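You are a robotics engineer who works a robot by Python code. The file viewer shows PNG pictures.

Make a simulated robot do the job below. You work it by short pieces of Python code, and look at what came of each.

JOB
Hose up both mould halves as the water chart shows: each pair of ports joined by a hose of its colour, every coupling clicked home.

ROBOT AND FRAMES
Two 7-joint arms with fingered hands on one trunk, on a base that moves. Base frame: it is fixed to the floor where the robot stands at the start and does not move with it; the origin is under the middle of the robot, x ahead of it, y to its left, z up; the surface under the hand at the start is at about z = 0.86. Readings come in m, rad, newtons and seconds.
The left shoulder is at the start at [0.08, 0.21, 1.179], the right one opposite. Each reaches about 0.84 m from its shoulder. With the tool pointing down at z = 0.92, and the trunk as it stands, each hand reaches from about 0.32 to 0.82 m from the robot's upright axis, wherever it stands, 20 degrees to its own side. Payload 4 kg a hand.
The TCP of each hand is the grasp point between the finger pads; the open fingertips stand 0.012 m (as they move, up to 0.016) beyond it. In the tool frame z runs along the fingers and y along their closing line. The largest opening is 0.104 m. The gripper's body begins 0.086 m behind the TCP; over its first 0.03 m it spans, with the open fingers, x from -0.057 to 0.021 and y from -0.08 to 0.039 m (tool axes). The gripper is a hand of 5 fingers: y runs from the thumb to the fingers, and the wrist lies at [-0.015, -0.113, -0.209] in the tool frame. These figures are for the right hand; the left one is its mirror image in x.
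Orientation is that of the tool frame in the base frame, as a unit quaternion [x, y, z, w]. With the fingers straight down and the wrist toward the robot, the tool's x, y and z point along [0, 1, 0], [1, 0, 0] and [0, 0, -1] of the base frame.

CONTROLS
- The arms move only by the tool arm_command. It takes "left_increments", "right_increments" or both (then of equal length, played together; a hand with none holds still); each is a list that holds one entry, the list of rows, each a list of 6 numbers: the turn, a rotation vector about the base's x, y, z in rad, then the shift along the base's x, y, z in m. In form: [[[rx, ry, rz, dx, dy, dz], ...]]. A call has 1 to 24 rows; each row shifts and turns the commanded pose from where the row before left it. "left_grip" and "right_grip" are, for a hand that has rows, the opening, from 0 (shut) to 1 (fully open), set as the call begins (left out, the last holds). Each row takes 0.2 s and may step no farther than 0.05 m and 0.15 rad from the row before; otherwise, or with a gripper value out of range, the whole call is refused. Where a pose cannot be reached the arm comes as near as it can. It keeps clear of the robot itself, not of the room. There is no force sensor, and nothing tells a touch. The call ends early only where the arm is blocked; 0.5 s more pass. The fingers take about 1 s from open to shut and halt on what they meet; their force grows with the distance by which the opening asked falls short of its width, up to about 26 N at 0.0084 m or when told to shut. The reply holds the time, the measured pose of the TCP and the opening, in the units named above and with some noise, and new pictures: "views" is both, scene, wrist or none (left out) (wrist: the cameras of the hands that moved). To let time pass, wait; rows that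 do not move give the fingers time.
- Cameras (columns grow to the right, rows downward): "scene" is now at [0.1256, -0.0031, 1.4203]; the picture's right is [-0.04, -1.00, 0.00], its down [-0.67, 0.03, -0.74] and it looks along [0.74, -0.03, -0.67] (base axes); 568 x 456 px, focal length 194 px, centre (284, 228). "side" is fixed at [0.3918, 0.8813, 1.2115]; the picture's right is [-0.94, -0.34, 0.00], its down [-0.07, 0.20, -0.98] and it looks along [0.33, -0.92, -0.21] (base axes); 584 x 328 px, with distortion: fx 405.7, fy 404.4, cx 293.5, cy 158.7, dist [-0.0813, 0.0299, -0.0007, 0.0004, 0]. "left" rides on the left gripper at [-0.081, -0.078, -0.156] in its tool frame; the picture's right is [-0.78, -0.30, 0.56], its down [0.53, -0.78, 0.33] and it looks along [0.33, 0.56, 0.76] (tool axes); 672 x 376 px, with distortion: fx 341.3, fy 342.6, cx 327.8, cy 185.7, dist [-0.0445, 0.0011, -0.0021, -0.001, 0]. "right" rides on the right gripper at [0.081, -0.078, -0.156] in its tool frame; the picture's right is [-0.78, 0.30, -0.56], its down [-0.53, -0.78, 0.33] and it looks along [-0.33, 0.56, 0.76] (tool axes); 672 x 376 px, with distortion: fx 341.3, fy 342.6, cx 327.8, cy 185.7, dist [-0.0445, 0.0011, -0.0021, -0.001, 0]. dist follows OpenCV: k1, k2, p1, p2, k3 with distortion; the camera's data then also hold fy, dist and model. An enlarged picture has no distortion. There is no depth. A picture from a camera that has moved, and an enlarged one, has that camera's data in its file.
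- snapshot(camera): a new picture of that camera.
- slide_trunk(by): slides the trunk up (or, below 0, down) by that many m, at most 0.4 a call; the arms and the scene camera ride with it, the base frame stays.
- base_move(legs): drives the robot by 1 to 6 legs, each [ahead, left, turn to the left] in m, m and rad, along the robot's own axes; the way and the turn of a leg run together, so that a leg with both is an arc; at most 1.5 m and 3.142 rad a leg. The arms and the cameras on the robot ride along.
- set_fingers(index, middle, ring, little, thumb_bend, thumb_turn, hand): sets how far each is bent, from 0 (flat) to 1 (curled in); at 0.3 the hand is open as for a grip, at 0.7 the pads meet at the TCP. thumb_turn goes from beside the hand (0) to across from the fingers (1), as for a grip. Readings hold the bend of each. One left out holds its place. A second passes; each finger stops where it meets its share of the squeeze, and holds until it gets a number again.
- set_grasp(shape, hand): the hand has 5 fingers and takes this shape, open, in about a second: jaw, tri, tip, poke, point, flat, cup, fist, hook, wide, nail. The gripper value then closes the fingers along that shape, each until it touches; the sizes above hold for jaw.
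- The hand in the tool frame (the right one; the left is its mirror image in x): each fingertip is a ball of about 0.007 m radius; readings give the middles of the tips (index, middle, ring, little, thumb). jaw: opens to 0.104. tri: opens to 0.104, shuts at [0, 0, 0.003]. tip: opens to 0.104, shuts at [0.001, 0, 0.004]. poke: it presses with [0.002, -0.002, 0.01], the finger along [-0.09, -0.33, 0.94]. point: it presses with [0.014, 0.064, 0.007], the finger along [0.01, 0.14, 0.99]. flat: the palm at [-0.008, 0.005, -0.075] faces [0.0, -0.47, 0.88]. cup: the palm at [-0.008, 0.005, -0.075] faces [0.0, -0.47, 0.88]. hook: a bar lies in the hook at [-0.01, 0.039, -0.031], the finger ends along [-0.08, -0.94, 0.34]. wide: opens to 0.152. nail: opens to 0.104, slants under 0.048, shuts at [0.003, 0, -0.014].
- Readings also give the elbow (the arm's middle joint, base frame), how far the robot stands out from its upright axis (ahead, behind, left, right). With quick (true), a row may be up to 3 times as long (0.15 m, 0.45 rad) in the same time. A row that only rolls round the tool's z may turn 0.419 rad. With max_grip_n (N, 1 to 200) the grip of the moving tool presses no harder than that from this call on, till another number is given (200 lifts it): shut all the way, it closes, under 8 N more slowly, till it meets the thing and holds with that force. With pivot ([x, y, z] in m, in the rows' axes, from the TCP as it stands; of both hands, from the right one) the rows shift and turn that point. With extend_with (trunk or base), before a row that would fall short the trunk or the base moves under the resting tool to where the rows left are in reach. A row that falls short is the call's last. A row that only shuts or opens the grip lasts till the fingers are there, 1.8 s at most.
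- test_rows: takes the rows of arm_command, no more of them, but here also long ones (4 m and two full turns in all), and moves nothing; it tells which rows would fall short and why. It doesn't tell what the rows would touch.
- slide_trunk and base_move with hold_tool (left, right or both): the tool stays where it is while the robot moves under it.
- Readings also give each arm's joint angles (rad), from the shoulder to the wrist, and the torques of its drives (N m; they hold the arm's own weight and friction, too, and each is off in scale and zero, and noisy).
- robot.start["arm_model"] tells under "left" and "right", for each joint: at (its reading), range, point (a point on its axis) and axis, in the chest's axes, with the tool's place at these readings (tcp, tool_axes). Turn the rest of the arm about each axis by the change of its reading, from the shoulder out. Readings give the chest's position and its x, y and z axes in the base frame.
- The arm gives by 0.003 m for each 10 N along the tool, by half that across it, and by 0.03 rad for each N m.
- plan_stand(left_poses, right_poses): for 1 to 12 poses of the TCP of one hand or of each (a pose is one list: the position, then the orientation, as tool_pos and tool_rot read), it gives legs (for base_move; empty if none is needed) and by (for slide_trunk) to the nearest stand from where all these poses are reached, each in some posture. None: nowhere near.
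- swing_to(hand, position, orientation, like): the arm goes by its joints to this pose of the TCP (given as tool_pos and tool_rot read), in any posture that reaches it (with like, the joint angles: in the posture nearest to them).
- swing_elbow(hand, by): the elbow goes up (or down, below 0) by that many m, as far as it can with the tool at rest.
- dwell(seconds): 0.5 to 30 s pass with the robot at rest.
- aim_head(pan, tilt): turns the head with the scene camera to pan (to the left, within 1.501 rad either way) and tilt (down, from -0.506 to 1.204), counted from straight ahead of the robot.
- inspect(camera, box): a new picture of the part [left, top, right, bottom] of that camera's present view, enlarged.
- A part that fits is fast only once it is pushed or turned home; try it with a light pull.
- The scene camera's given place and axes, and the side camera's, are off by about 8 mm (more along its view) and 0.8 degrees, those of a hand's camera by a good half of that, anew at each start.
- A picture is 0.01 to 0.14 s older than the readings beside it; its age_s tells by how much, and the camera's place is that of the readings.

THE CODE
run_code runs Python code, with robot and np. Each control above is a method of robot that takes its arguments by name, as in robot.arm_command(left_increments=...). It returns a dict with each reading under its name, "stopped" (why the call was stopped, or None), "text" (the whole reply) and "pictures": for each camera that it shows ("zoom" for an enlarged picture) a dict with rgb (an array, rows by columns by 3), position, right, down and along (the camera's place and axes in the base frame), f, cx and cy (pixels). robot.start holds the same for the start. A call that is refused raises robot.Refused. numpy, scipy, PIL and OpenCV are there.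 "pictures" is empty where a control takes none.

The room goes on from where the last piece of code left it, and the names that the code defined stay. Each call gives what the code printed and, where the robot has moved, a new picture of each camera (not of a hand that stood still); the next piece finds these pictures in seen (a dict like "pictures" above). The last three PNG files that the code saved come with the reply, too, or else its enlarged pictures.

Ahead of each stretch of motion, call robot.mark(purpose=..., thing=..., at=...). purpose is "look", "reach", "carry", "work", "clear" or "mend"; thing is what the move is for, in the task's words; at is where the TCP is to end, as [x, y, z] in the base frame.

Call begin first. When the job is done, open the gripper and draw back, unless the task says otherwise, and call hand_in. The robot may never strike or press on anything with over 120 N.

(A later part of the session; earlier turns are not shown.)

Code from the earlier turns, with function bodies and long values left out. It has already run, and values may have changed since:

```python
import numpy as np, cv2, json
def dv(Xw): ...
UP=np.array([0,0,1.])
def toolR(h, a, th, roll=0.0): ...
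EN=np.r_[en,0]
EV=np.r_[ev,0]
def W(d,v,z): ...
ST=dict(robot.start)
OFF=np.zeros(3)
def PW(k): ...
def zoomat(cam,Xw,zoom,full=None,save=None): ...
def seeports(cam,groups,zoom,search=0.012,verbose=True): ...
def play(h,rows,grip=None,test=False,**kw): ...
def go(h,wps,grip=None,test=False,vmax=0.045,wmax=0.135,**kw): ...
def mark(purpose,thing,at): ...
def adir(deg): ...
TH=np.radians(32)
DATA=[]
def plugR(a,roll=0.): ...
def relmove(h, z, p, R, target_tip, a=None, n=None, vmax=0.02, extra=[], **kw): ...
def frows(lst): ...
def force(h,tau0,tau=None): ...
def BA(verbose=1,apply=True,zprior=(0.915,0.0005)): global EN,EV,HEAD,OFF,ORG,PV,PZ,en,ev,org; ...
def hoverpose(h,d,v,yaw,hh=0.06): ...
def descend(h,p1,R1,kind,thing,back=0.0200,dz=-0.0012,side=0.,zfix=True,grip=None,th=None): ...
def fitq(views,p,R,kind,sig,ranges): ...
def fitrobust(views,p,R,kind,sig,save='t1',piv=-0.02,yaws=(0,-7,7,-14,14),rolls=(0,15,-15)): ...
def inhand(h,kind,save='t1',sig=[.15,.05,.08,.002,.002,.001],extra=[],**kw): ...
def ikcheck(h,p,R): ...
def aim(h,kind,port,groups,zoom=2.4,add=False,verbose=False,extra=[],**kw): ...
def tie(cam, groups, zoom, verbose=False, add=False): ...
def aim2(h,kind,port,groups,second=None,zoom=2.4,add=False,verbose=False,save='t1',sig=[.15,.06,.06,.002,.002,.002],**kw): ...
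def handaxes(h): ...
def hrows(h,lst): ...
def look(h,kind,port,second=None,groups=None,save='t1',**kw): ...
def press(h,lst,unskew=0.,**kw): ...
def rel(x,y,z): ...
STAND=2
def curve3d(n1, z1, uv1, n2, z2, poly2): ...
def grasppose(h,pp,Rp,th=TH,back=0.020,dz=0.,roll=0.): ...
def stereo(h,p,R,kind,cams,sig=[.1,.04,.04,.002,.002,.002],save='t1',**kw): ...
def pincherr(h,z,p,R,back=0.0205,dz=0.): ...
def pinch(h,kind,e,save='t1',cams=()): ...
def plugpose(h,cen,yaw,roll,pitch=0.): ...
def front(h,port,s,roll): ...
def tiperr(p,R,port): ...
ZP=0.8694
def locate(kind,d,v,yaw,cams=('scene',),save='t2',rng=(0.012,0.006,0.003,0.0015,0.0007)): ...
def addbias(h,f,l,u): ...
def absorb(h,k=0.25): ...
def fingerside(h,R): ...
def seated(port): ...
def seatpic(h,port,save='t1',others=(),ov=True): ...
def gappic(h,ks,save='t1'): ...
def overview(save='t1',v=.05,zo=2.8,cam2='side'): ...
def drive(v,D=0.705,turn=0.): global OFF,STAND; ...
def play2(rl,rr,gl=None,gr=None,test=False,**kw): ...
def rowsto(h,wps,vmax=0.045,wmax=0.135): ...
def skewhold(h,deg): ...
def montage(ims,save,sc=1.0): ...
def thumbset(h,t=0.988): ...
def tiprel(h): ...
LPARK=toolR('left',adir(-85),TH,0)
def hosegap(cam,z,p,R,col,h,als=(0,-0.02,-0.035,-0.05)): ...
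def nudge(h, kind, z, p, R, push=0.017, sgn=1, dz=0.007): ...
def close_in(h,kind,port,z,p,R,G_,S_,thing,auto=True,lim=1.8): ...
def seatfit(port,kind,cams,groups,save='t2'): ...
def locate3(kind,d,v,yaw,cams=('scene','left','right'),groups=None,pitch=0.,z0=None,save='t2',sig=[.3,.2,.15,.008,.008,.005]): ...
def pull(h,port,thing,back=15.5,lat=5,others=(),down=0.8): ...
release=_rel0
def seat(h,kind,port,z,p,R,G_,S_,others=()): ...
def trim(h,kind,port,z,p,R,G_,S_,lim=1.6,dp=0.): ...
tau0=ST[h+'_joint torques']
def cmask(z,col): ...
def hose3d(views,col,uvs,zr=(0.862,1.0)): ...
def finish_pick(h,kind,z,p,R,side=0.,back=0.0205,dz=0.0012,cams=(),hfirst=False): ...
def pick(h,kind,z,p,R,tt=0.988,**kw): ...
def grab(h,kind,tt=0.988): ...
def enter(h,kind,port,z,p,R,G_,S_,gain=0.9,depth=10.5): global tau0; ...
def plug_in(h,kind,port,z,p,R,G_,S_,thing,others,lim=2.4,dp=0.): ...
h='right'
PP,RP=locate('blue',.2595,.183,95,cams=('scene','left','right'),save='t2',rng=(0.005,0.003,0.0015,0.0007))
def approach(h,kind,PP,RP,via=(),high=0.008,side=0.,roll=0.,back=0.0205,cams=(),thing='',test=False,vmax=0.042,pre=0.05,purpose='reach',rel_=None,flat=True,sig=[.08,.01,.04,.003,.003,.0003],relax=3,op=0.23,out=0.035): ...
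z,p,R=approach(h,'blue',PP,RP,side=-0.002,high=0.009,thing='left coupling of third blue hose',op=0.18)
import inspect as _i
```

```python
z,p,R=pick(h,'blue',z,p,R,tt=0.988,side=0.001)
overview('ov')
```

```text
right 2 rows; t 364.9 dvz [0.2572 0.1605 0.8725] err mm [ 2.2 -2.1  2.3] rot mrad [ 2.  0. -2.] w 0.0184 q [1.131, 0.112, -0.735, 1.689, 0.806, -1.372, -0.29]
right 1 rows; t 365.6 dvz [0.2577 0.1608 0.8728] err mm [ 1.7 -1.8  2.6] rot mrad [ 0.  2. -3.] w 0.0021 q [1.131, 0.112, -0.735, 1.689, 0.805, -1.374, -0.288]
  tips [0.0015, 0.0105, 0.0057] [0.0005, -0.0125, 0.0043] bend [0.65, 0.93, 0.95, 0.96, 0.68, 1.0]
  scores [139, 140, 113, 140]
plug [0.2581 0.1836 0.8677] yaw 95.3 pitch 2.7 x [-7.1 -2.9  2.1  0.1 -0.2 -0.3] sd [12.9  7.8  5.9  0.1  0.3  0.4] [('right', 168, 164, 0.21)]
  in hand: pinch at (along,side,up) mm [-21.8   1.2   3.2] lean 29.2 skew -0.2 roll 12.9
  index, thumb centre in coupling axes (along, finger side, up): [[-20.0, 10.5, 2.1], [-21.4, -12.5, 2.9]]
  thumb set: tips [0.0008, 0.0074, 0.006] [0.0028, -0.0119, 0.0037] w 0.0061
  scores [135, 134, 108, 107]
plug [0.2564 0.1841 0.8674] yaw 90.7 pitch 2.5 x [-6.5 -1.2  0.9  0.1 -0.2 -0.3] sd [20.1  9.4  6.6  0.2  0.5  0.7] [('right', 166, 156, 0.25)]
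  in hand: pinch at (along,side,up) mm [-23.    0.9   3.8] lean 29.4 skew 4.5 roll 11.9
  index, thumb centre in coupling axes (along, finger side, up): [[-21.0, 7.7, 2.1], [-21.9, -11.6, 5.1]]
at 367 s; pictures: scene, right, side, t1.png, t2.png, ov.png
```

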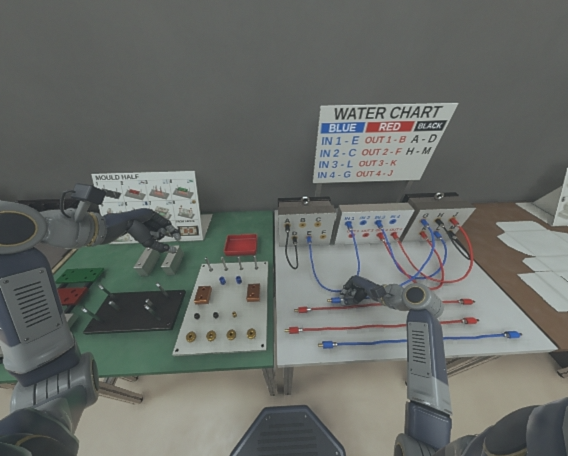

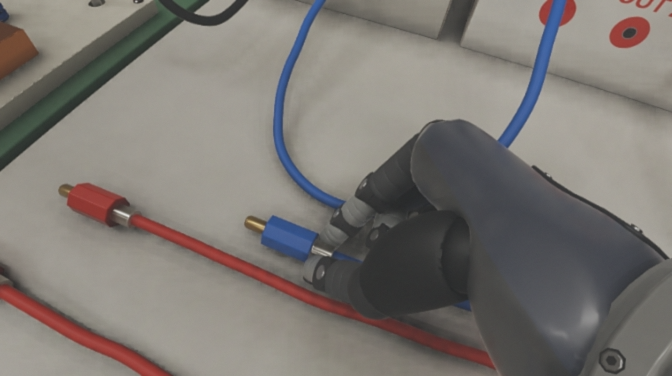

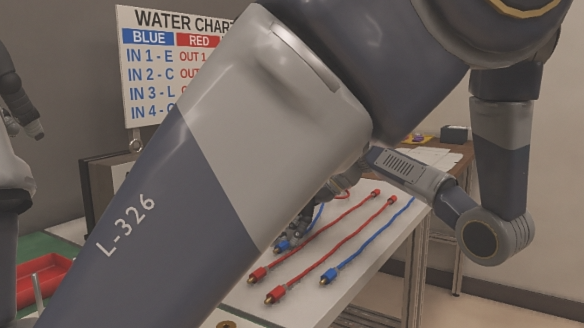

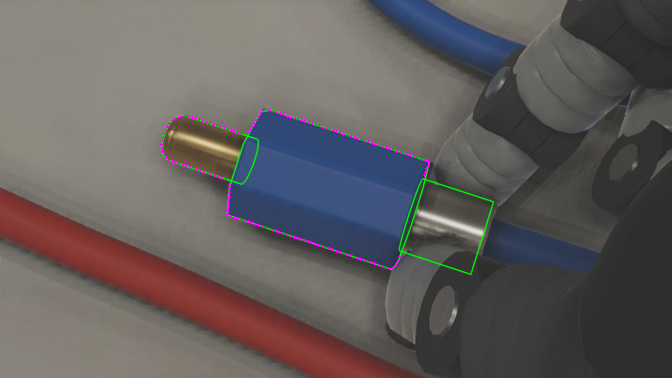

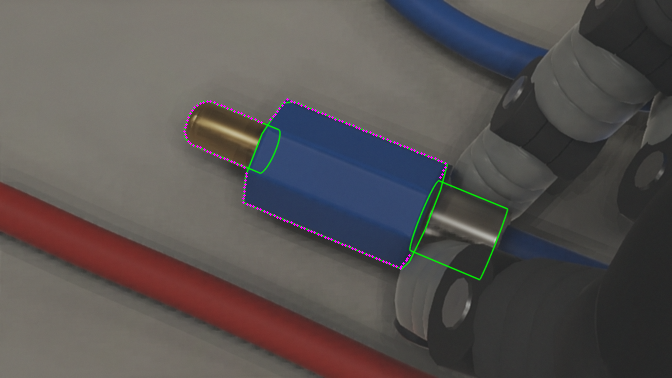

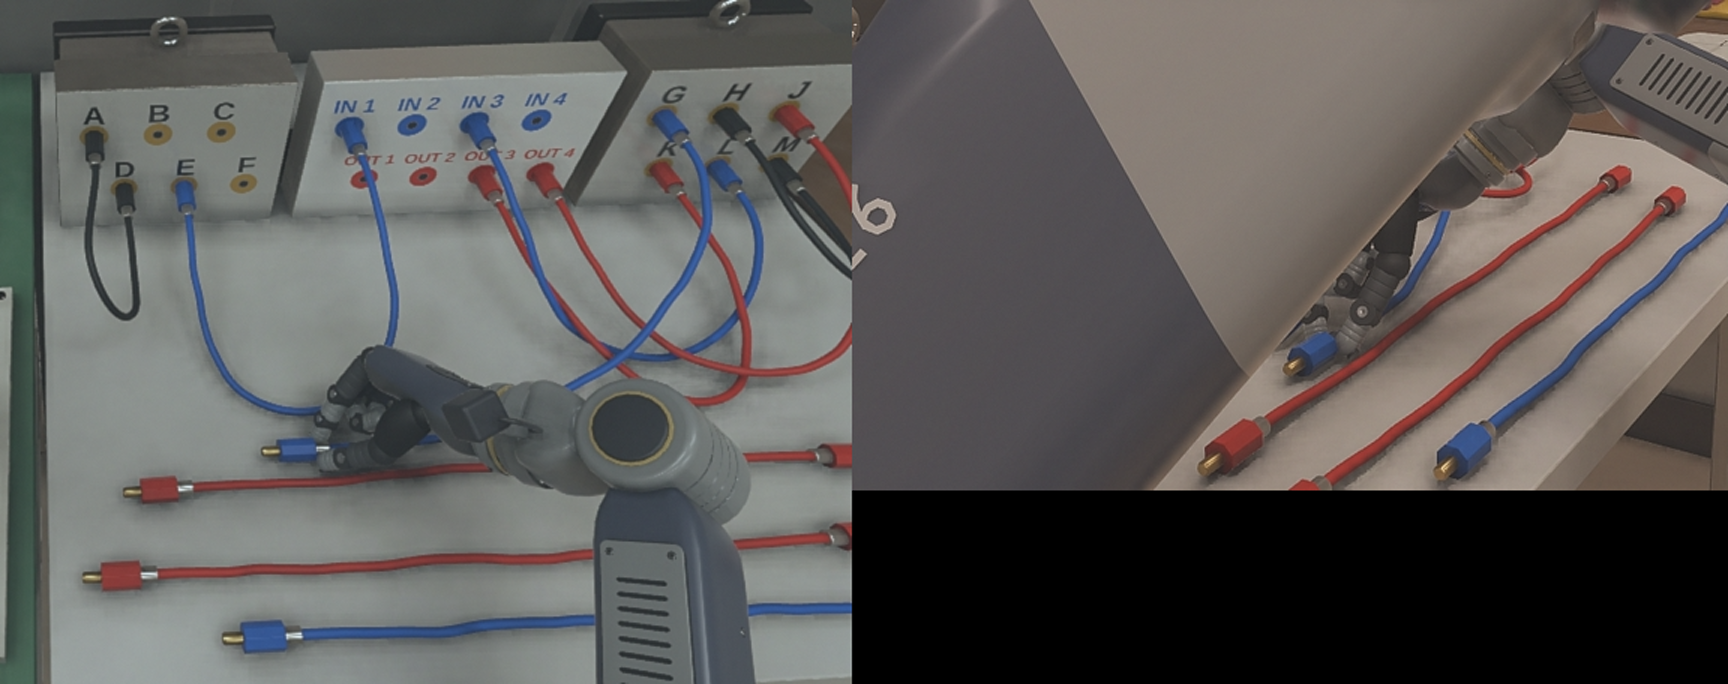

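```python
w=[plugpose(h,W(.250,.172,.915),88,12,2),
   plugpose(h,W(.225,.125,.975),70,14),
   plugpose(h,W(.185,.04,1.005),42,19),
   plugpose(h,W(.135,-.05,1.005),16,23),
   plugpose(h,W(.085,-.087,.99),3,25),
   front(h,'I4',0.020,25)]
rows=rowsto(h,w,0.03,0.135); print(len(rows))
rr=np.array(rows).tolist()
t=robot.test_rows(right_increments=[rr+[[0,0,0,*(EN*0.045)]]]) if len(rr)<24 else robot.test_rows(right_increments=[rr])
print(t['text'][:600])
for x in w: print(ikcheck(h,*x))
```

```text
16
every row is in reach
right fingertips at the last pose, as now bent (base frame): [[0.83, -0.132, 0.985], [0.793, -0.133, 1.027], [0.776, -0.128, 1.027], [0.764, -0.125, 1.027], [0.834, -0.115, 0.995]]
(array([ 1.04,  0.4 , -0.8 ,  1.67,  0.85, -1.54,  0.11]), np.float64(0.0), np.float64(0.46))
(array([ 1.06,  0.54, -0.76,  1.78,  0.79, -1.62,  0.49]), np.float64(0.0), np.float64(0.39))
(array([ 1.05,  0.67, -0.67,  1.71,  0.66, -1.66,  0.89]), np.float64(0.0), np.float64(0.35))
(array([ 0.96,  0.78, -0.58,  1.49,  0.48, -1.6 ,  1.22]), np.float64(0.0), np.float64(0.4))
(array([ 0.84,  0.86, -0.52,  1.26,  0.37, -1.5 ,  1.42]), np.float64(0.0), np.float64(0.51))
(array([ 0.75,  0.94, -0.51,  1.08,  0.34, -1.42,  1.49]), np.float64(0.0), np.float64(0.58))
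at 367 s; pictures: scene, side
```

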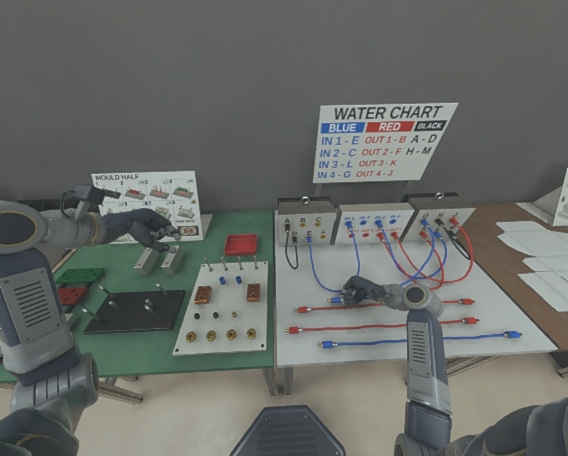

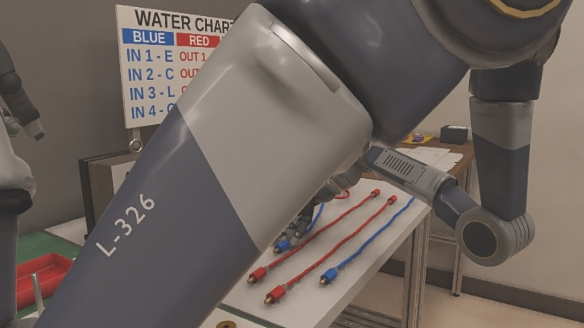

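```python
mark('carry','blue hose coupling to IN 4',w[-1][0])
play(h,rows); absorb(h)
G_=[['I4','I2']]; S_=[('scene',[['I2','I4','O2']],5)]
z,p,R=aim2(h,'blue','I4',G_,S_,yaws=(0,-6,6,-12,12),sig=[.15,.12,.08,.002,.002,.002]); tiprel(h)
overview('ov')
```

```text
right 16 rows; t 370.4 dvz [ 0.0707 -0.0966  0.9911] err mm [ 2.1 -3.1 -0.2] rot mrad [-5.  1.  7.] w 0.0058 q [0.745, 0.932, -0.485, 1.1, 0.325, -1.431, 1.47]
  no ports seen by right
  tie scene ['I2', 'I4', 'O2'] shift [0.3 0.  0.2] rot [-0.1  0.   0.1] res 0.1
  scores [105, 131, 113, 124]
plug [ 0.0459 -0.0967  0.9942] yaw -6.9 pitch 12.1 x [ 1.7  0.8 -0.7 -0.   0.1  0.1] sd [7.6 9.8 8.4 0.1 0.1 0.2] [('right', 168, 160, 0.1), ('scene', 50, 45, 0.29)]
  in hand: pinch at (along,side,up) mm [-22.2  -1.4   0.1] lean 15.4 skew 5.8 roll 15.4
  TIP - PORT (fwd,left,up) mm [-19.17  -9.89  14.75]
  index, thumb centre in coupling axes (along, finger side, up): [[-19.9, 10.7, -0.9], [-21.1, -10.1, 0.4]]
at 370 s; pictures: scene, right, side, t1.png, ov.png
```

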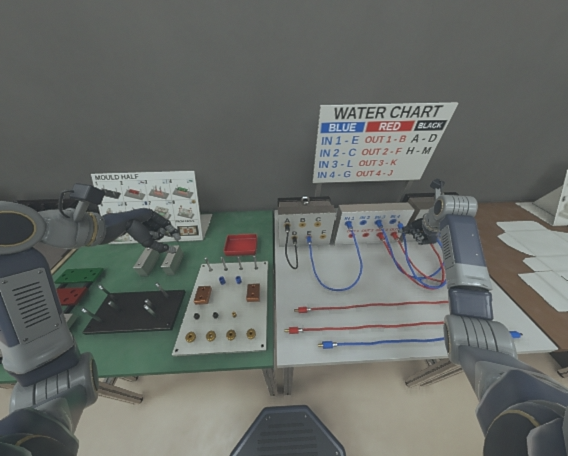

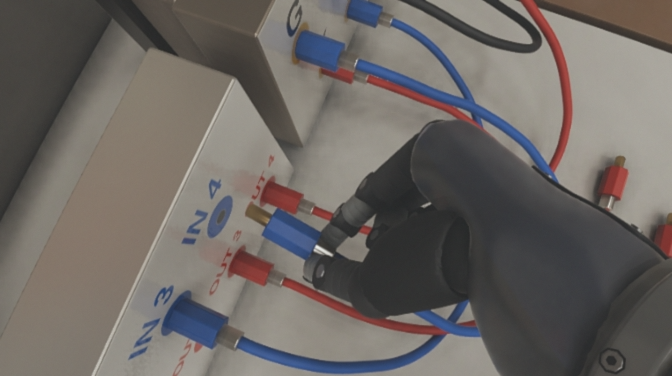

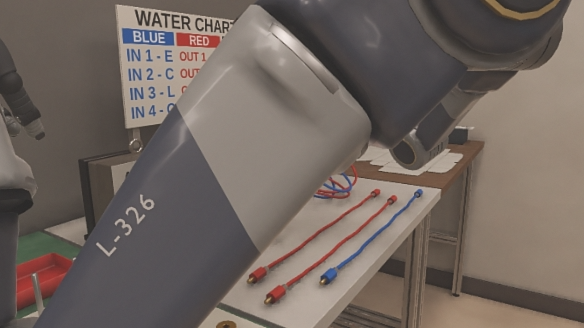

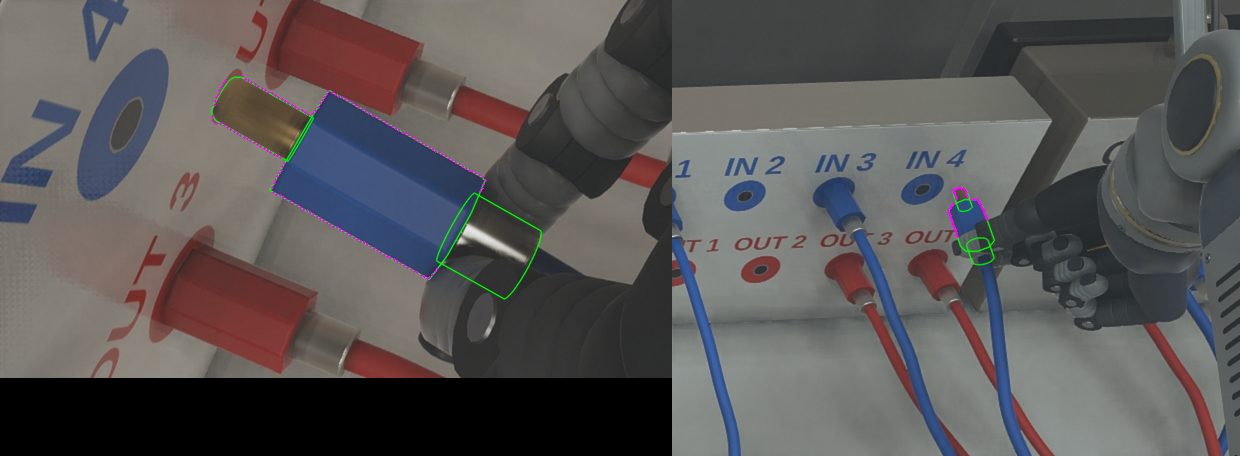

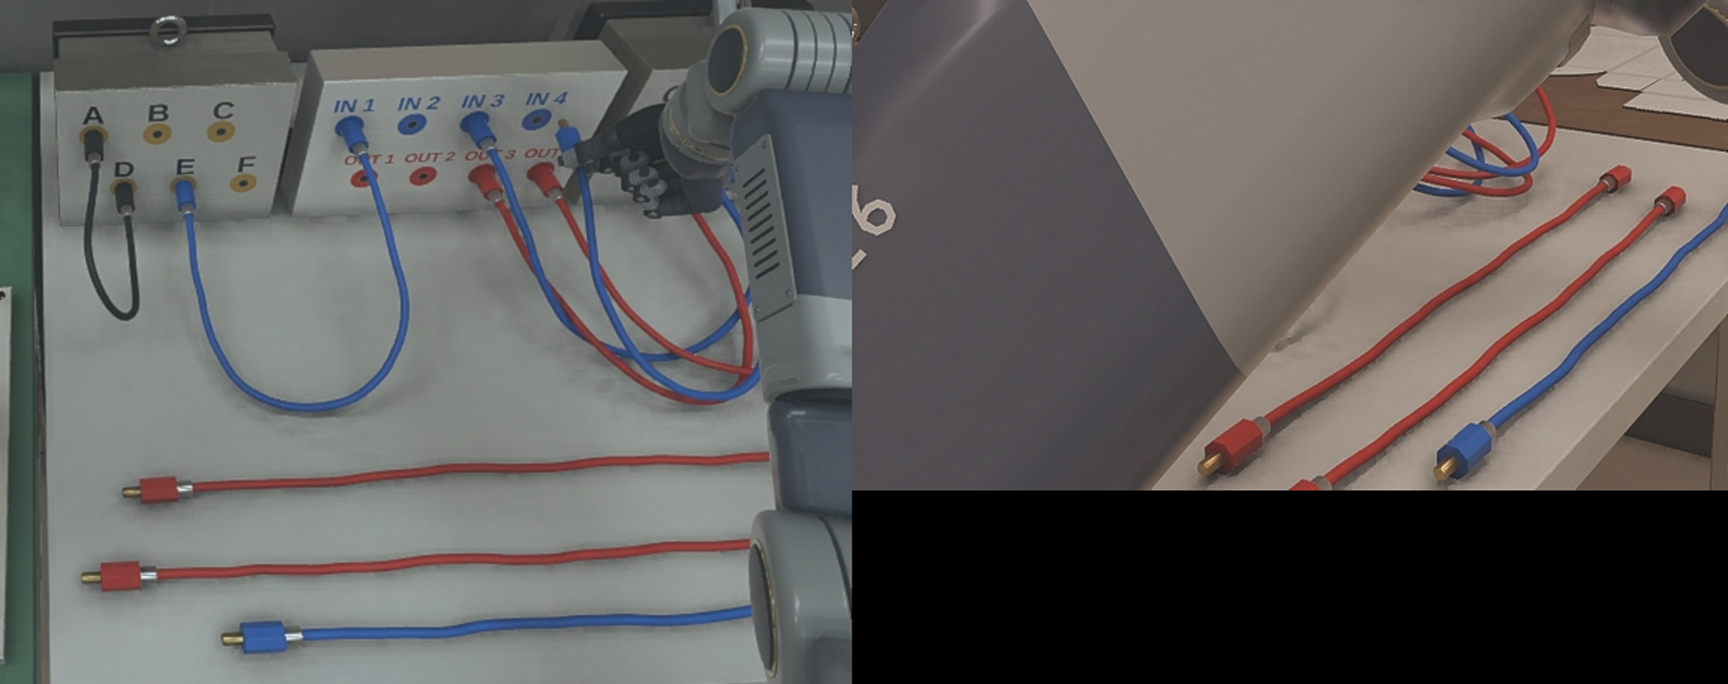

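```python
G_=[['I4']]
z,p,R=aim2(h,'blue','I4',G_,S_,verbose=True)
a=EN*np.cos(np.radians(-1.7))+UP*np.sin(np.radians(-1.7))
rr=relmove(h,z,p,R,PW('I4')-EN*0.0038+UP*0.048*np.radians(-1.7),a=a,vmax=0.008); print(np.array(rr).round(4))
print(robot.test_rows(right_increments=[np.array(rr).tolist()+[[0,0,0,*(EN*0.03)]]])['text'][:300])
```

```text
right I4 [ 0.74 -2.99] 13.62 70 0.04
  tie right ['I4'] shift [-1.   0.6 -0.3] rot [0. 0. 0.] res 0.0
scene I2 [0.15 0.38] 13.18 71 0.08
scene I4 [0.24 0.45] 13.24 71 0.06
scene O2 [0.16 0.46] 13.09 72 0.09
  tie scene ['I2', 'I4', 'O2'] shift [0.3 0.  0.2] rot [-0.1  0.   0.1] res 0.1
  scores [127, 126, 111, 126]
plug [ 0.0445 -0.0973  0.9935] yaw -7.0 pitch 15.2 x [-1.  -0.3  0.1 -0.  -0.  -0.1] sd [8.6 9.4 7.7 0.1 0.2 0.2] [('right', 168, 158, 0.22), ('scene', 52, 40, 0.52)]
  in hand: pinch at (along,side,up) mm [-22.2   0.    1.9] lean 12.6 skew 4.5 roll 14.2
  TIP - PORT (fwd,left,up) mm [-18.18 -10.51  15.44]
[[ 0.0107  0.0455  0.019   0.0023  0.0002 -0.0003]
 [ 0.0165  0.0699  0.0293  0.0035  0.0003 -0.0004]
 [ 0.0165  0.0699  0.0293  0.0035  0.0003 -0.0004]
 [ 0.0165  0.0699  0.0293  0.0035  0.0003 -0.0004]
 [ 0.0074  0.0315  0.0132  0.0016  0.0001 -0.0002]]
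every row is in reach
right fingertips at the last pose, as now bent (base frame): [[0.829, -0.127, 0.982], [0.805, -0.135, 1.033], [0.788, -0.131, 1.038], [0.776, -0.13, 1.042], [0.833, -0.11, 0.993]]
at 370 s; pictures: scene, side, t1.png
```

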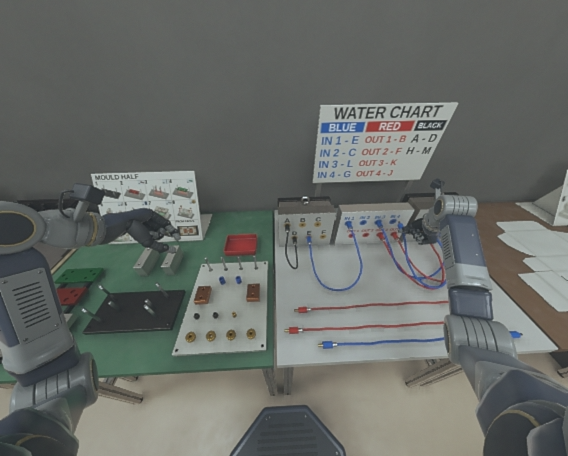

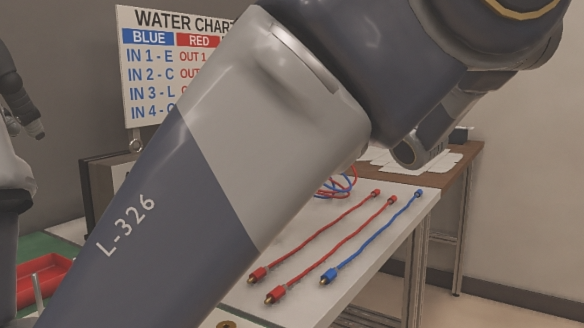

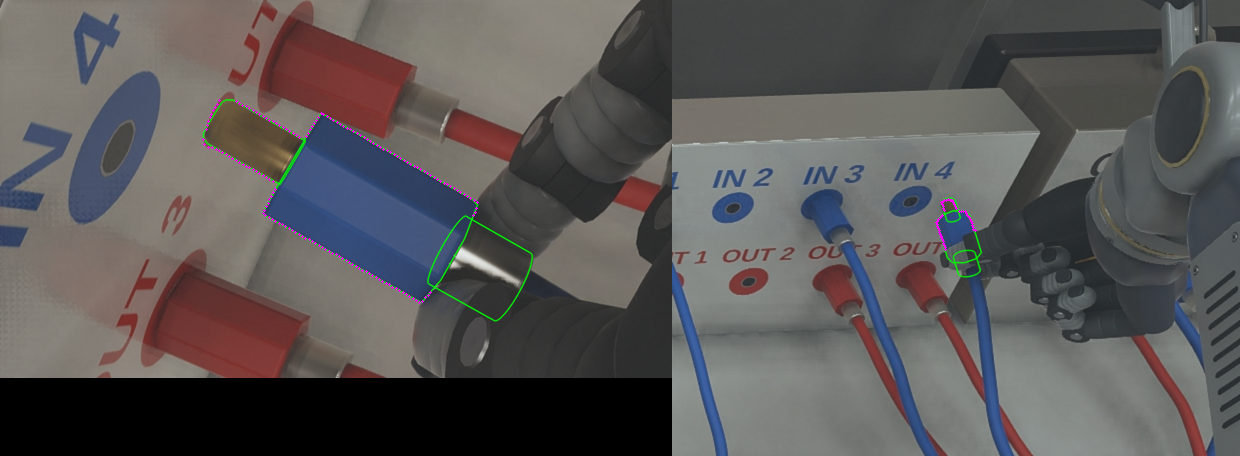

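```python
z,p,R=plug_in(h,'blue','I4',z,p,R,G_,S_,'blue hose coupling',('scene',),dp=-1.7)
```

```text
right 5 rows; t 371.9 dvz [ 0.0599 -0.0917  0.9907] err mm [-1.5 -1.9  1.2] rot mrad [-5.  5.  0.] w 0.0058 q [0.595, 1.218, -0.51, 0.637, 0.368, -1.545, 1.312]
  no ports seen by right
  tie scene ['I2', 'I4', 'O2'] shift [ 0.1 -0.   0.2] rot [-0.1  0.   0.1] res 0.1
  scores [139, 138, 117, 137]
plug [ 0.0343 -0.091   0.9853] yaw -1.8 pitch -1.8 x [ 0.7  4.6 -3.9  0.   0.   0. ] sd [ 9.1 11.   8.9  0.1  0.2  0.2] [('right', 164, 159, 0.11), ('scene', 27, 13, 1.17)]
  in hand: pinch at (along,side,up) mm [-22.   -0.    1.8] lean 11.7 skew 5.8 roll 13.0
  TIP - PORT (fwd,left,up) mm [-6.76 -1.85 -0.9 ]
  index, thumb centre in coupling axes (along, finger side, up): [[-19.8, 9.8, 1.0], [-20.9, -11.1, 2.2]]
right 4 rows; t 373.0 dvz [ 0.0437 -0.0935  0.9892] err mm [-2.4 -4.3 -0.1] rot mrad [ 2. 13. -3.] w 0.0058 q [0.562, 1.264, -0.496, 0.522, 0.38, -1.463, 1.269]
  F fwd,thumbward,handward 8.3 0.1 -0.2 idx [0.0016, 0.009, 0.0047] thumb [0.0018, -0.0114, 0.004]
  no ports seen by right
  tie scene ['I2', 'I4', 'O2'] shift [0.1 0.  0.2] rot [ 0.1 -0.1 -0.3] res 0.2
  scores [119, 120, 109, 120]
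plug [ 0.0205 -0.0897  0.9864] yaw 0.5 pitch -2.2 x [ 0.1 -0.1  0.1 -0.   0.   0. ] sd [ 8.5 10.   8.5  0.1  0.2  0.2] [('right', 128, 127, 0.08), ('scene', 21, 15, 0.44)]
  in hand: pinch at (along,side,up) mm [-20.5  -1.3   0.3] lean 13.7 skew 6.1 roll 14.5
  TIP - PORT (fwd,left,up) mm [7.03 0.61 0.02]
  rear is off (thumbward,handward) deg 0.6 2.2
  index, thumb centre in coupling axes (along, finger side, up): [[-18.2, 10.7, -0.8], [-20.3, -9.6, -0.1]]
right 3 rows; t 374.0 dvz [ 0.0424 -0.0923  0.9878] err mm [-3.4 -4.2 -0.6] rot mrad [ 2. 14. -3.] w 0.0058 q [0.553, 1.269, -0.496, 0.503, 0.379, -1.456, 1.271]
  F fwd,thumbward,handward 10.7 0.7 -0.2 idx [0.0016, 0.009, 0.0047] thumb [0.0007, -0.0118, 0.0045]
  no ports seen by right
  tie scene ['I2', 'I4', 'O2'] shift [ 0.1 -0.   0.3] rot [ 0.1 -0.1 -0.2] res 0.1
  scores [105, 105, 98, 100]
plug [ 0.0206 -0.0895  0.9851] yaw -0.9 pitch -3.2 x [ 0.2  3.6 -3.4  0.   0.   0. ] sd [ 8.9 11.9 10.1  0.1  0.2  0.2] [('right', 124, 120, 0.19), ('scene', 22, 18, 0.3)]
  in hand: pinch at (along,side,up) mm [-19.5  -1.7  -0.4] lean 13.7 skew 7.5 roll 14.0
  TIP - PORT (fwd,left,up) mm [ 6.87  0.13 -1.71]
  rear is off (thumbward,handward) deg 2.2 2.4
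  index, thumb centre in coupling axes (along, finger side, up): [[-17.0, 10.8, -1.5], [-20.6, -9.7, -1.5]]
  NOT PRESSED
at 374 s; pictures: scene, right, side, t1.png
```

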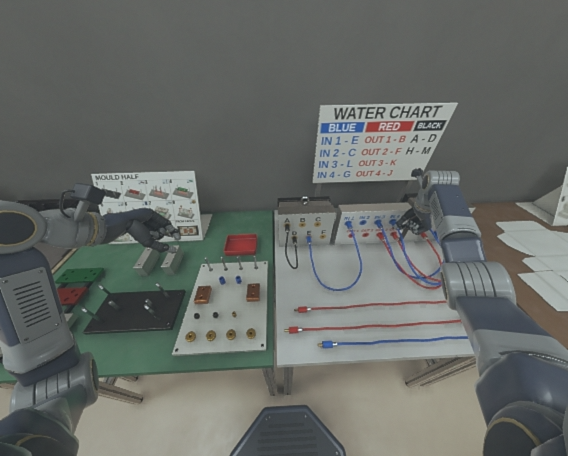

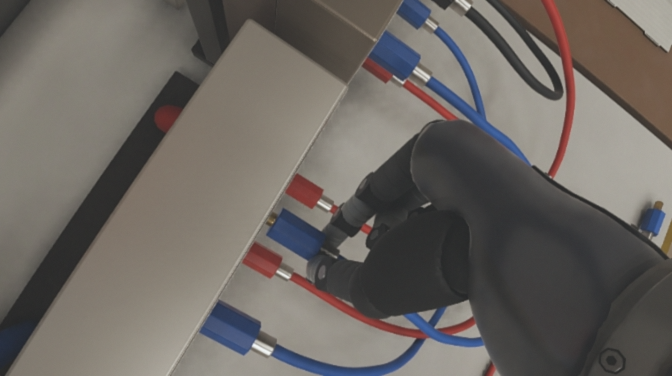

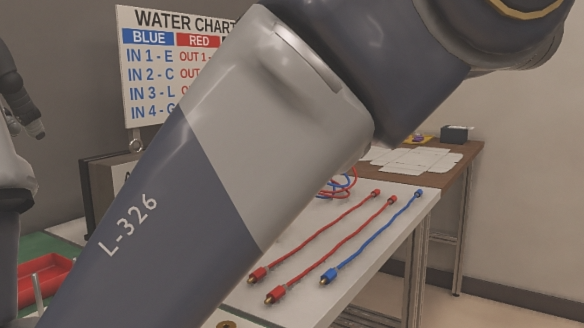

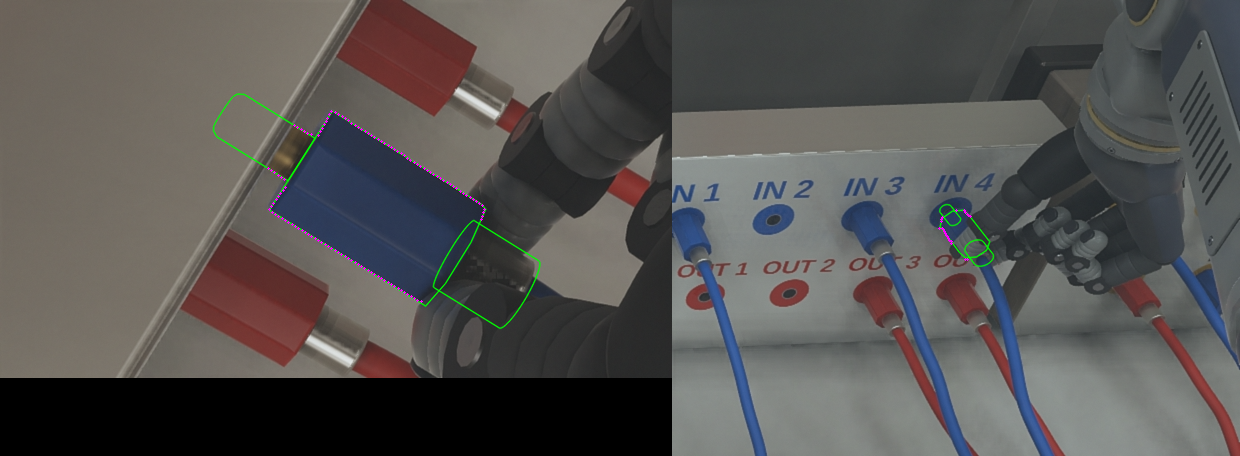

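```python
F_=force(h,tau0)[0][0]; tot=np.clip((14-7.6)+(23-F_)*0.47,8,16); lat=np.clip(5.3-0.15*(F_-5),3.5,5.5)
w_=np.array([3.3,3.3,3,2.8,2.2])/14.6; l_=np.array([1.0,1.4,1.3,.9,.4])/5
rows=np.c_[w_*tot,l_*lat,np.zeros(5)]; rows[0,1]-=0.5; rows[0,2]-=0.2
print(rows.sum(0))
t=robot.test_rows(right_increments=[np.array(hrows(h,rows.tolist())).tolist()]); print(t['text'][:100])
if 'every row' in t['text']:
    press(h,rows.tolist()); seatpic(h,'I4',others=('scene',),save='t2')
```

```text
[12.181  3.945 -0.2  ]
every row is in reach
right fingertips at the last pose, as now bent (base frame): [[0.832, -0.123, 
right 5 rows; t 375.5 dvz [ 0.0352 -0.0922  0.9891] err mm [-8.4 -7.8 -0.9] rot mrad [ 5. 21. -7.] w 0.0063 q [0.52, 1.318, -0.492, 0.401, 0.377, -1.422, 1.264]
  F fwd,thumbward,handward 20.4 1.8 -0.2 idx [0.0008, 0.0104, 0.0051] thumb [0.0007, -0.0115, 0.0041]
at 376 s; pictures: scene, right, side, t2.png
```

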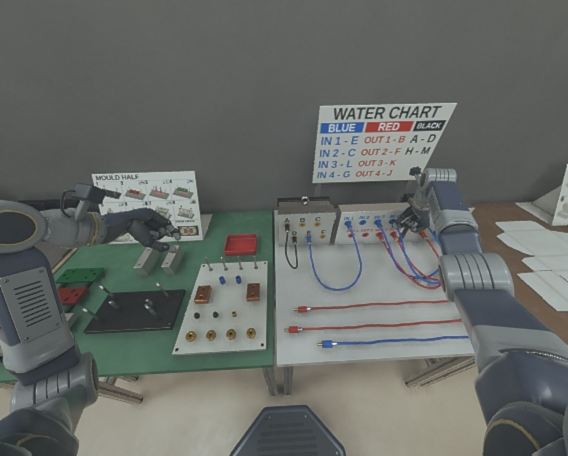

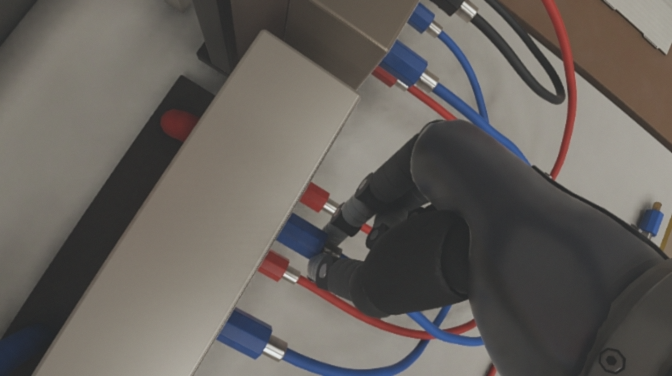

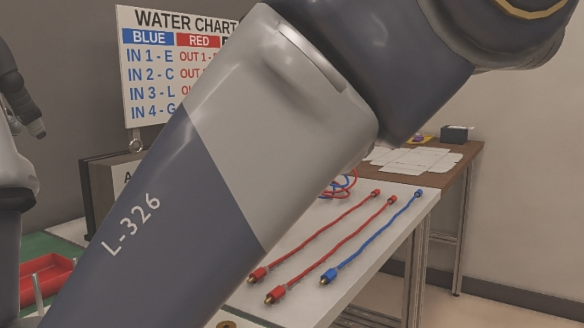

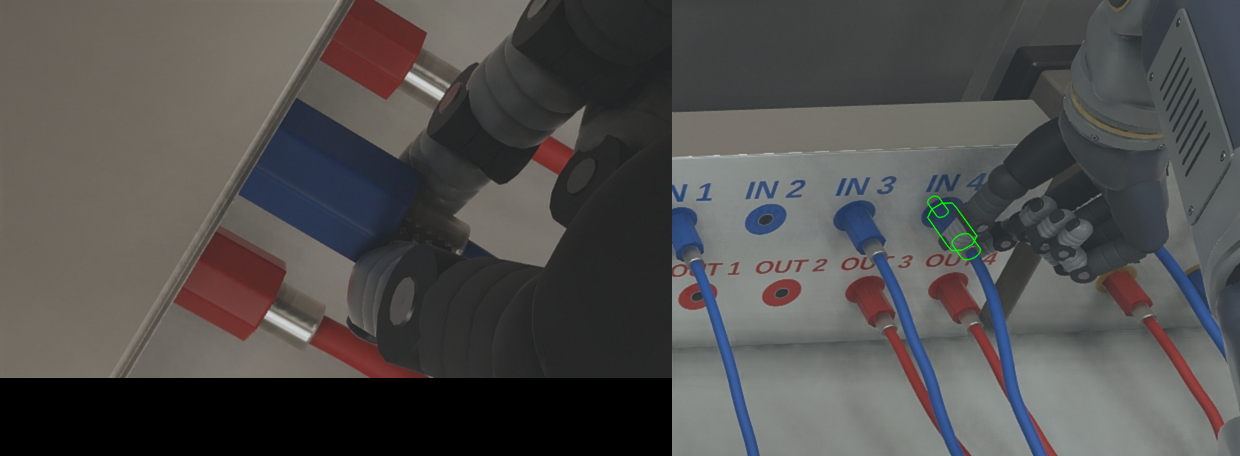

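```python
pull(h,'I4','blue hose coupling in IN 4',back=15.5,lat=5.2,others=('scene',),down=1.2)
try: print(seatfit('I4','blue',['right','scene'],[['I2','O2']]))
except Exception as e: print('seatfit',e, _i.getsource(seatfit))
```

```text
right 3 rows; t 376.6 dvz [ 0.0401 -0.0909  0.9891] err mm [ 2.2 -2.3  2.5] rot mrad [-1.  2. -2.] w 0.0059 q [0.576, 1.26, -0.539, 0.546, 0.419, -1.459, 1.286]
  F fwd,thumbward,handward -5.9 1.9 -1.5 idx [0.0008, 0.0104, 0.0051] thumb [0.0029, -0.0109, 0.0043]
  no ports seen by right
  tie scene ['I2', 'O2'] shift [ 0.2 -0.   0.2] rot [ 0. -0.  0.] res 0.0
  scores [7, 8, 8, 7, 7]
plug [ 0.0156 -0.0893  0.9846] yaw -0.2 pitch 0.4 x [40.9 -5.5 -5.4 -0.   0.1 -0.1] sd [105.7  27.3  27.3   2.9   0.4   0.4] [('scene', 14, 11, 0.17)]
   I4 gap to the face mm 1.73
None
at 377 s; pictures: scene, right, side, t1.png, t2.png
```

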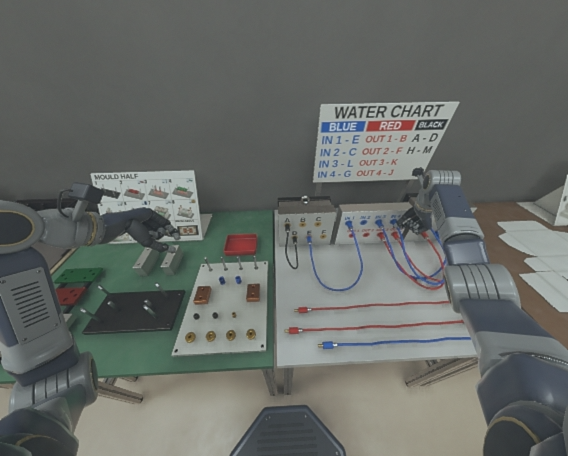

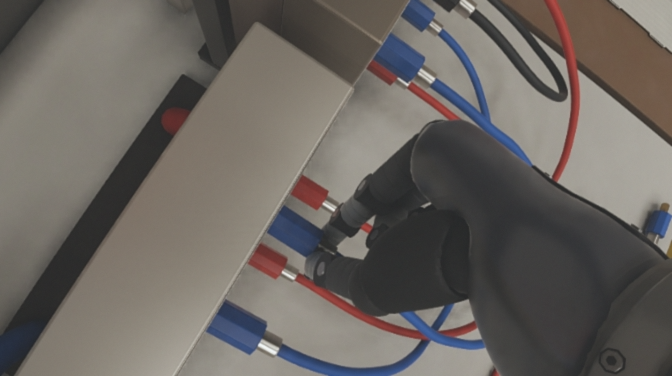

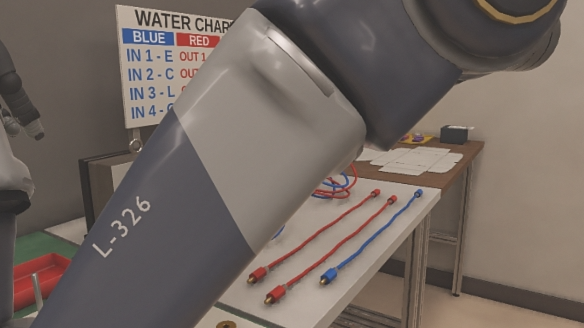

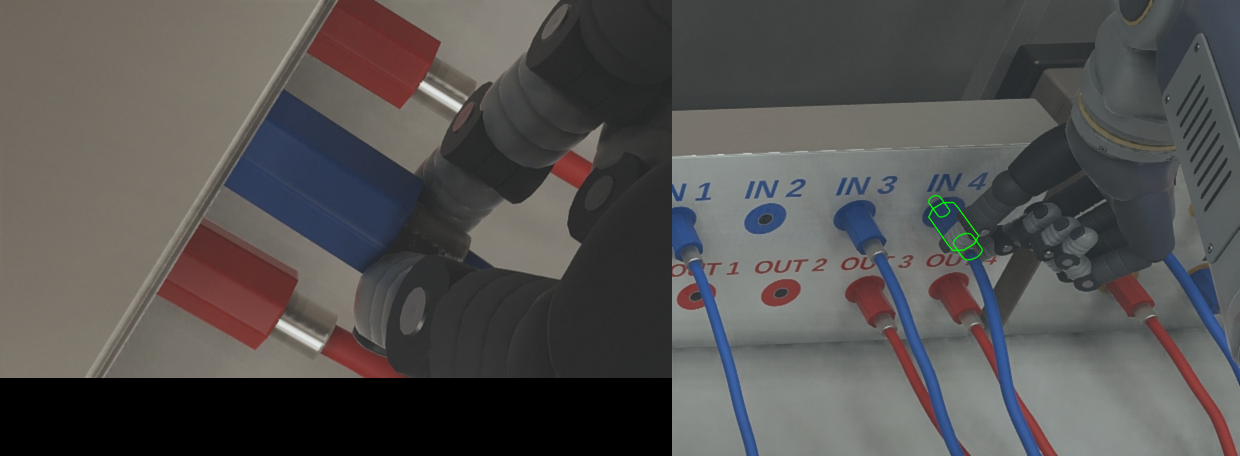

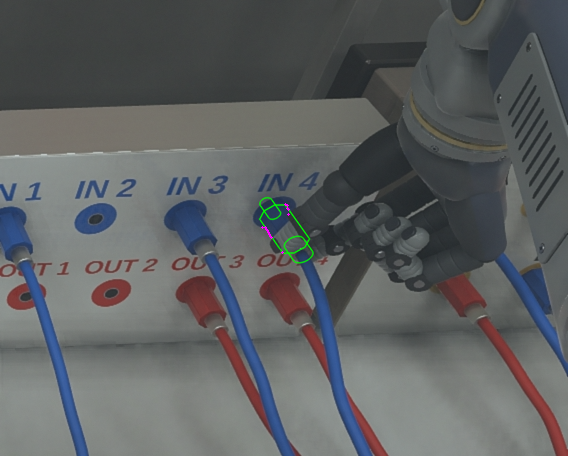

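```python
ims=[]
for port in ('I3','I4'):
    c0=PW(port)-EN*0.0145
    zz=zoomat('right',c0,4)
    ims.append(zz)
    pp,RR=fitrobust([('right',zz)],c0,plugR(EN),'blue',[.02,.01,.01,.004,.0005,.0005],save='t'+port[-1],yaws=(0,))
    print(port,(np.array([EN,EV,UP])@(pp-PW(port))*1000).round(2))
```

```text
  scores [88, 91, 50, 80]
plug [ 0.016  -0.0309  0.9862] yaw 0.4 pitch -0.0 x [-1.8  0.6  0.3  0.  -0.   0.1] sd [18.5  8.8  3.6  0.1  0.1  0.3] [('right', 106, 97, 0.08)]
I3 [-16.31  -0.89   0.88]
  scores [47, 78, 50, 27]
plug [ 0.0162 -0.0897  0.9879] yaw -1.9 pitch 0.1 x [-0.2 -0.6 -1.4  0.  -0.   0.6] sd [19.8  9.7  2.3  0.1  0.1  0.3] [('right', 103, 95, 0.13)]
I4 [-16.57   0.37   2.55]
at 377 s; pictures: t3.png, t4.png
```

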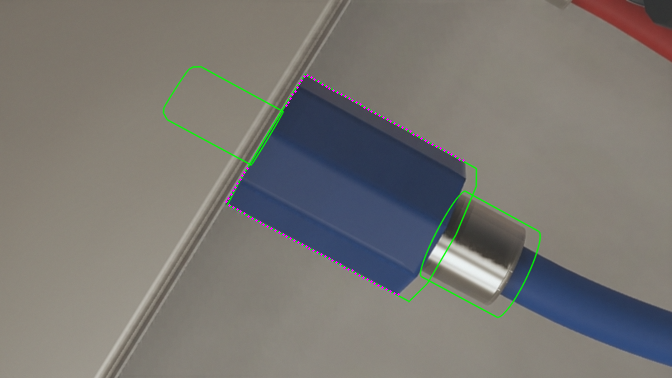

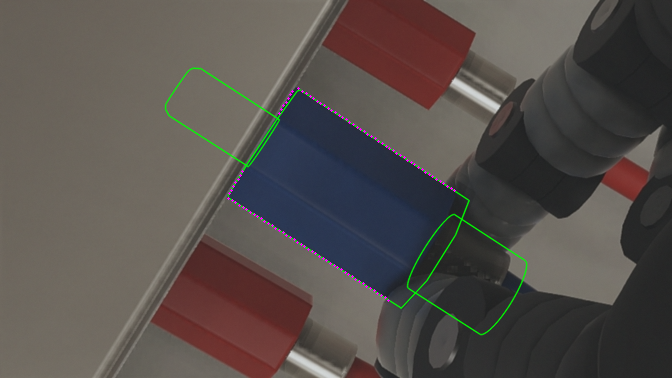

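```python
PP,RP=locate('red',.287,.299,90,cams=('scene','side'),save='t2')
print(dv(PP))
zs=zoomat('scene',PP,5); hosegap('scene',zs,PP,RP,'red',h); hosegap('scene',zs,PP,RP,'blue',h)
overview('ov')
for n in ('F','B','C'): print(n,dv(PW(n)))
print(TH)
```

```text
plug [0.2843 0.2973 0.8686] yaw 91.4 pitch -0.1 x [ 0.1  1.2 24.4 -1.7 -2.7 -0.8] sd [14.   3.7  4.9  0.2  0.1  0.1] [('scene', 97, 81, 0.55), ('side', 134, 123, 0.16)]
[0.2843 0.2973 0.8686]
   scene red (offset to finger side, width): [(0, [(3.0, 17.4)]), (-0.02, []), (-0.035, [(2.4, 6.6)]), (-0.05, [(2.0, 6.3)])]
   scene blue (offset to finger side, width): [(0, []), (-0.02, []), (-0.035, []), (-0.05, [])]
F [-0.0003  0.182   0.9153]
B [-0.0003  0.2721  0.9853]
C [-0.0003  0.2121  0.9853]
0.5585053606381855
at 377 s; pictures: t2.png, ov.png
```

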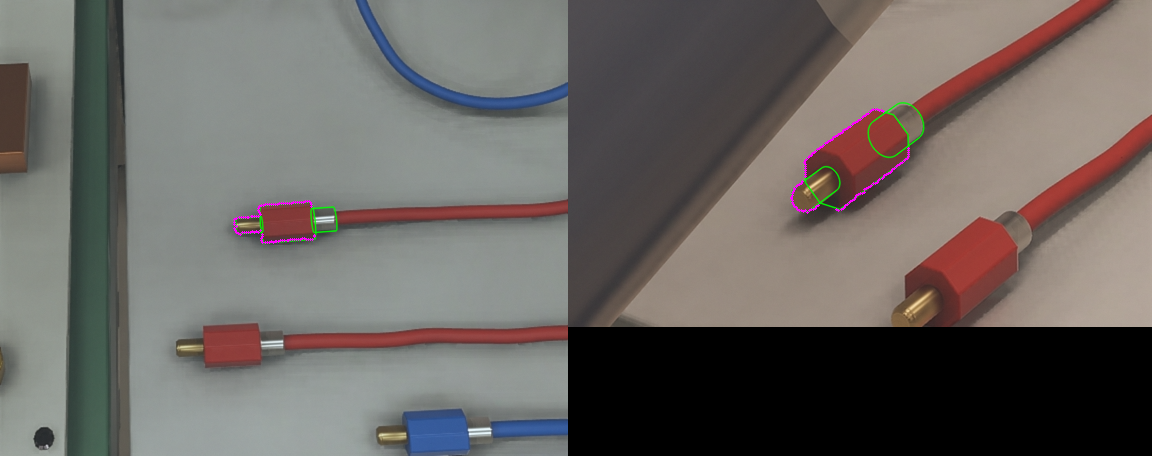

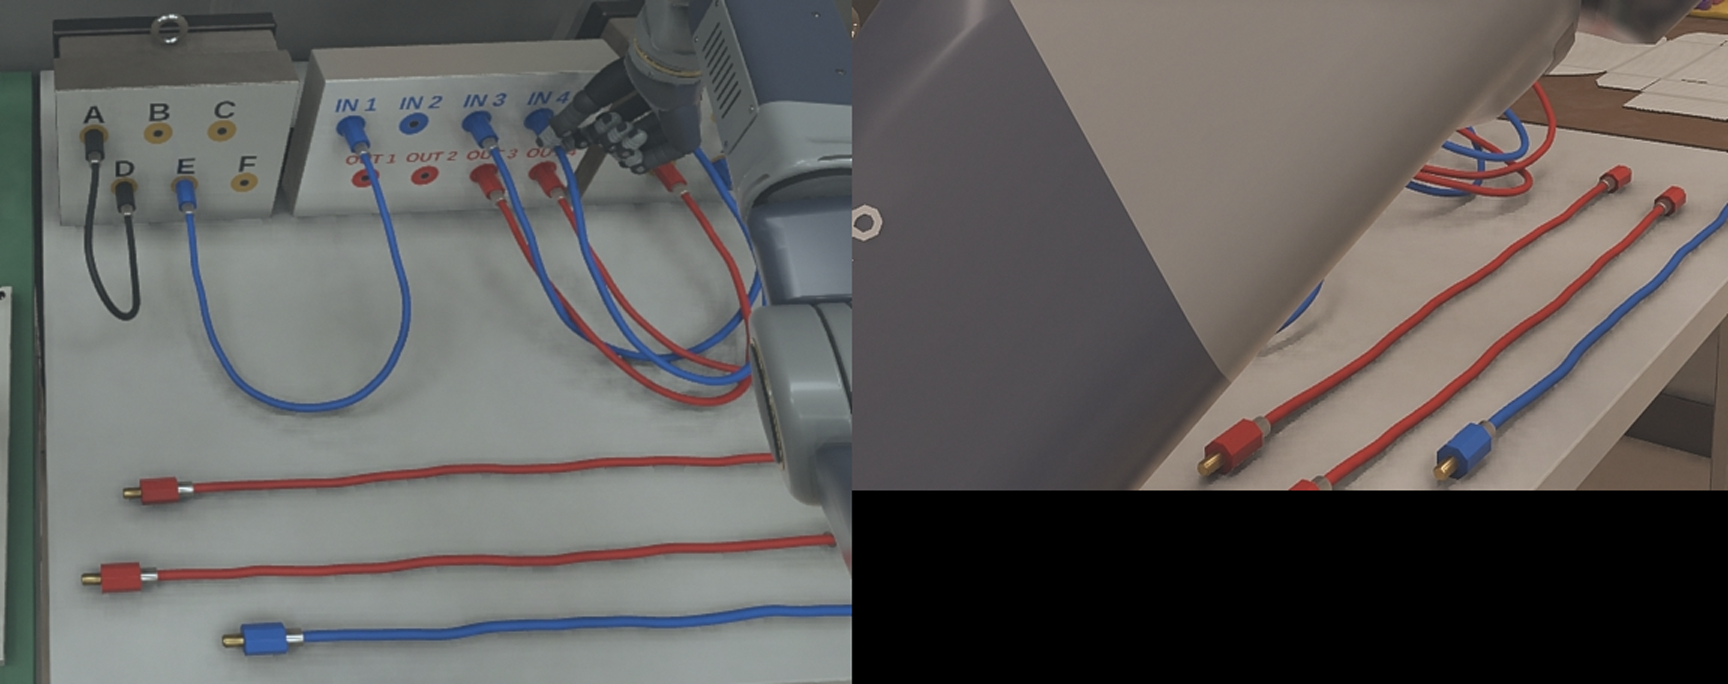

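```python
via=[(W(.14,-.06,1.045),toolR(h,adir(20),np.radians(22),np.radians(18))),(W(.23,.12,1.0),toolR(h,adir(60),TH,np.radians(6)))]
PP=W(.2855,.298,ZP)
z,p,R=approach(h,'red',PP,RP,via=via,thing='left coupling of the third red hose',rel_='blue hose coupling in IN 4',cams=('side',))
seatfit('I4','blue',['scene','left'],[['I2','O2']],save='t3')
```

```text
(array([ 0.96, -0.21, -0.8 ,  1.93,  0.47, -1.22, -0.09]), np.float64(0.0), np.float64(0.64))
right 2 rows; t 378.2 dvz [ 0.039  -0.0914  0.9868] err mm [ 0.4 -2.9  0.2] rot mrad [-1.  6. -3.] w 0.0247 q [0.567, 1.269, -0.536, 0.52, 0.419, -1.452, 1.281]
right 15 rows; t 382.2 dvz [0.2832 0.2728 0.8807] err mm [ 1.3 -2.3 -0.8] rot mrad [-4.  3. -4.] w 0.0247 q [1.023, -0.216, -0.848, 1.918, 0.463, -1.229, -0.105]
  scores [131, 132]
plug [0.2843 0.2979 0.8685] yaw 91.6 pitch 0.3 x [ 1.9 -0.9  0.4  0.  -0.  -0. ] sd [14.8  5.3  3.   0.1  0.   0.1] [('right', 165, 148, 0.19), ('side', 131, 87, 0.43)]
  in hand: pinch at (along,side,up) mm [-22.3  -1.    9.6] lean 31.4 skew -0.3 roll -0.3
pinch err [-1.1  1.8 -8.4] [-0.0007, 0.0198, 0.0041] [0.0005, -0.02, 0.0029]
  tie scene ['I2', 'O2'] shift [ 0.2 -0.1  0.2] rot [ 0. -0.  0.] res 0.1
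  tie left ['I2'] shift [0.8 0.3 0.1] rot [0. 0. 0.] res 0.0
  scores [30, 31, 29, 29, 31]
plug [ 0.014  -0.0894  0.9847] yaw -0.6 pitch 0.5 x [-0.6  0.5  0.3 -0.   0.  -0. ] sd [49.3 25.  23.5  0.8  0.3  0.4] [('scene', 37, 35, 0.14)]
   I4 gap to the face mm 0.09
at 382 s; pictures: scene, right, side, t1.png, t3.png
```

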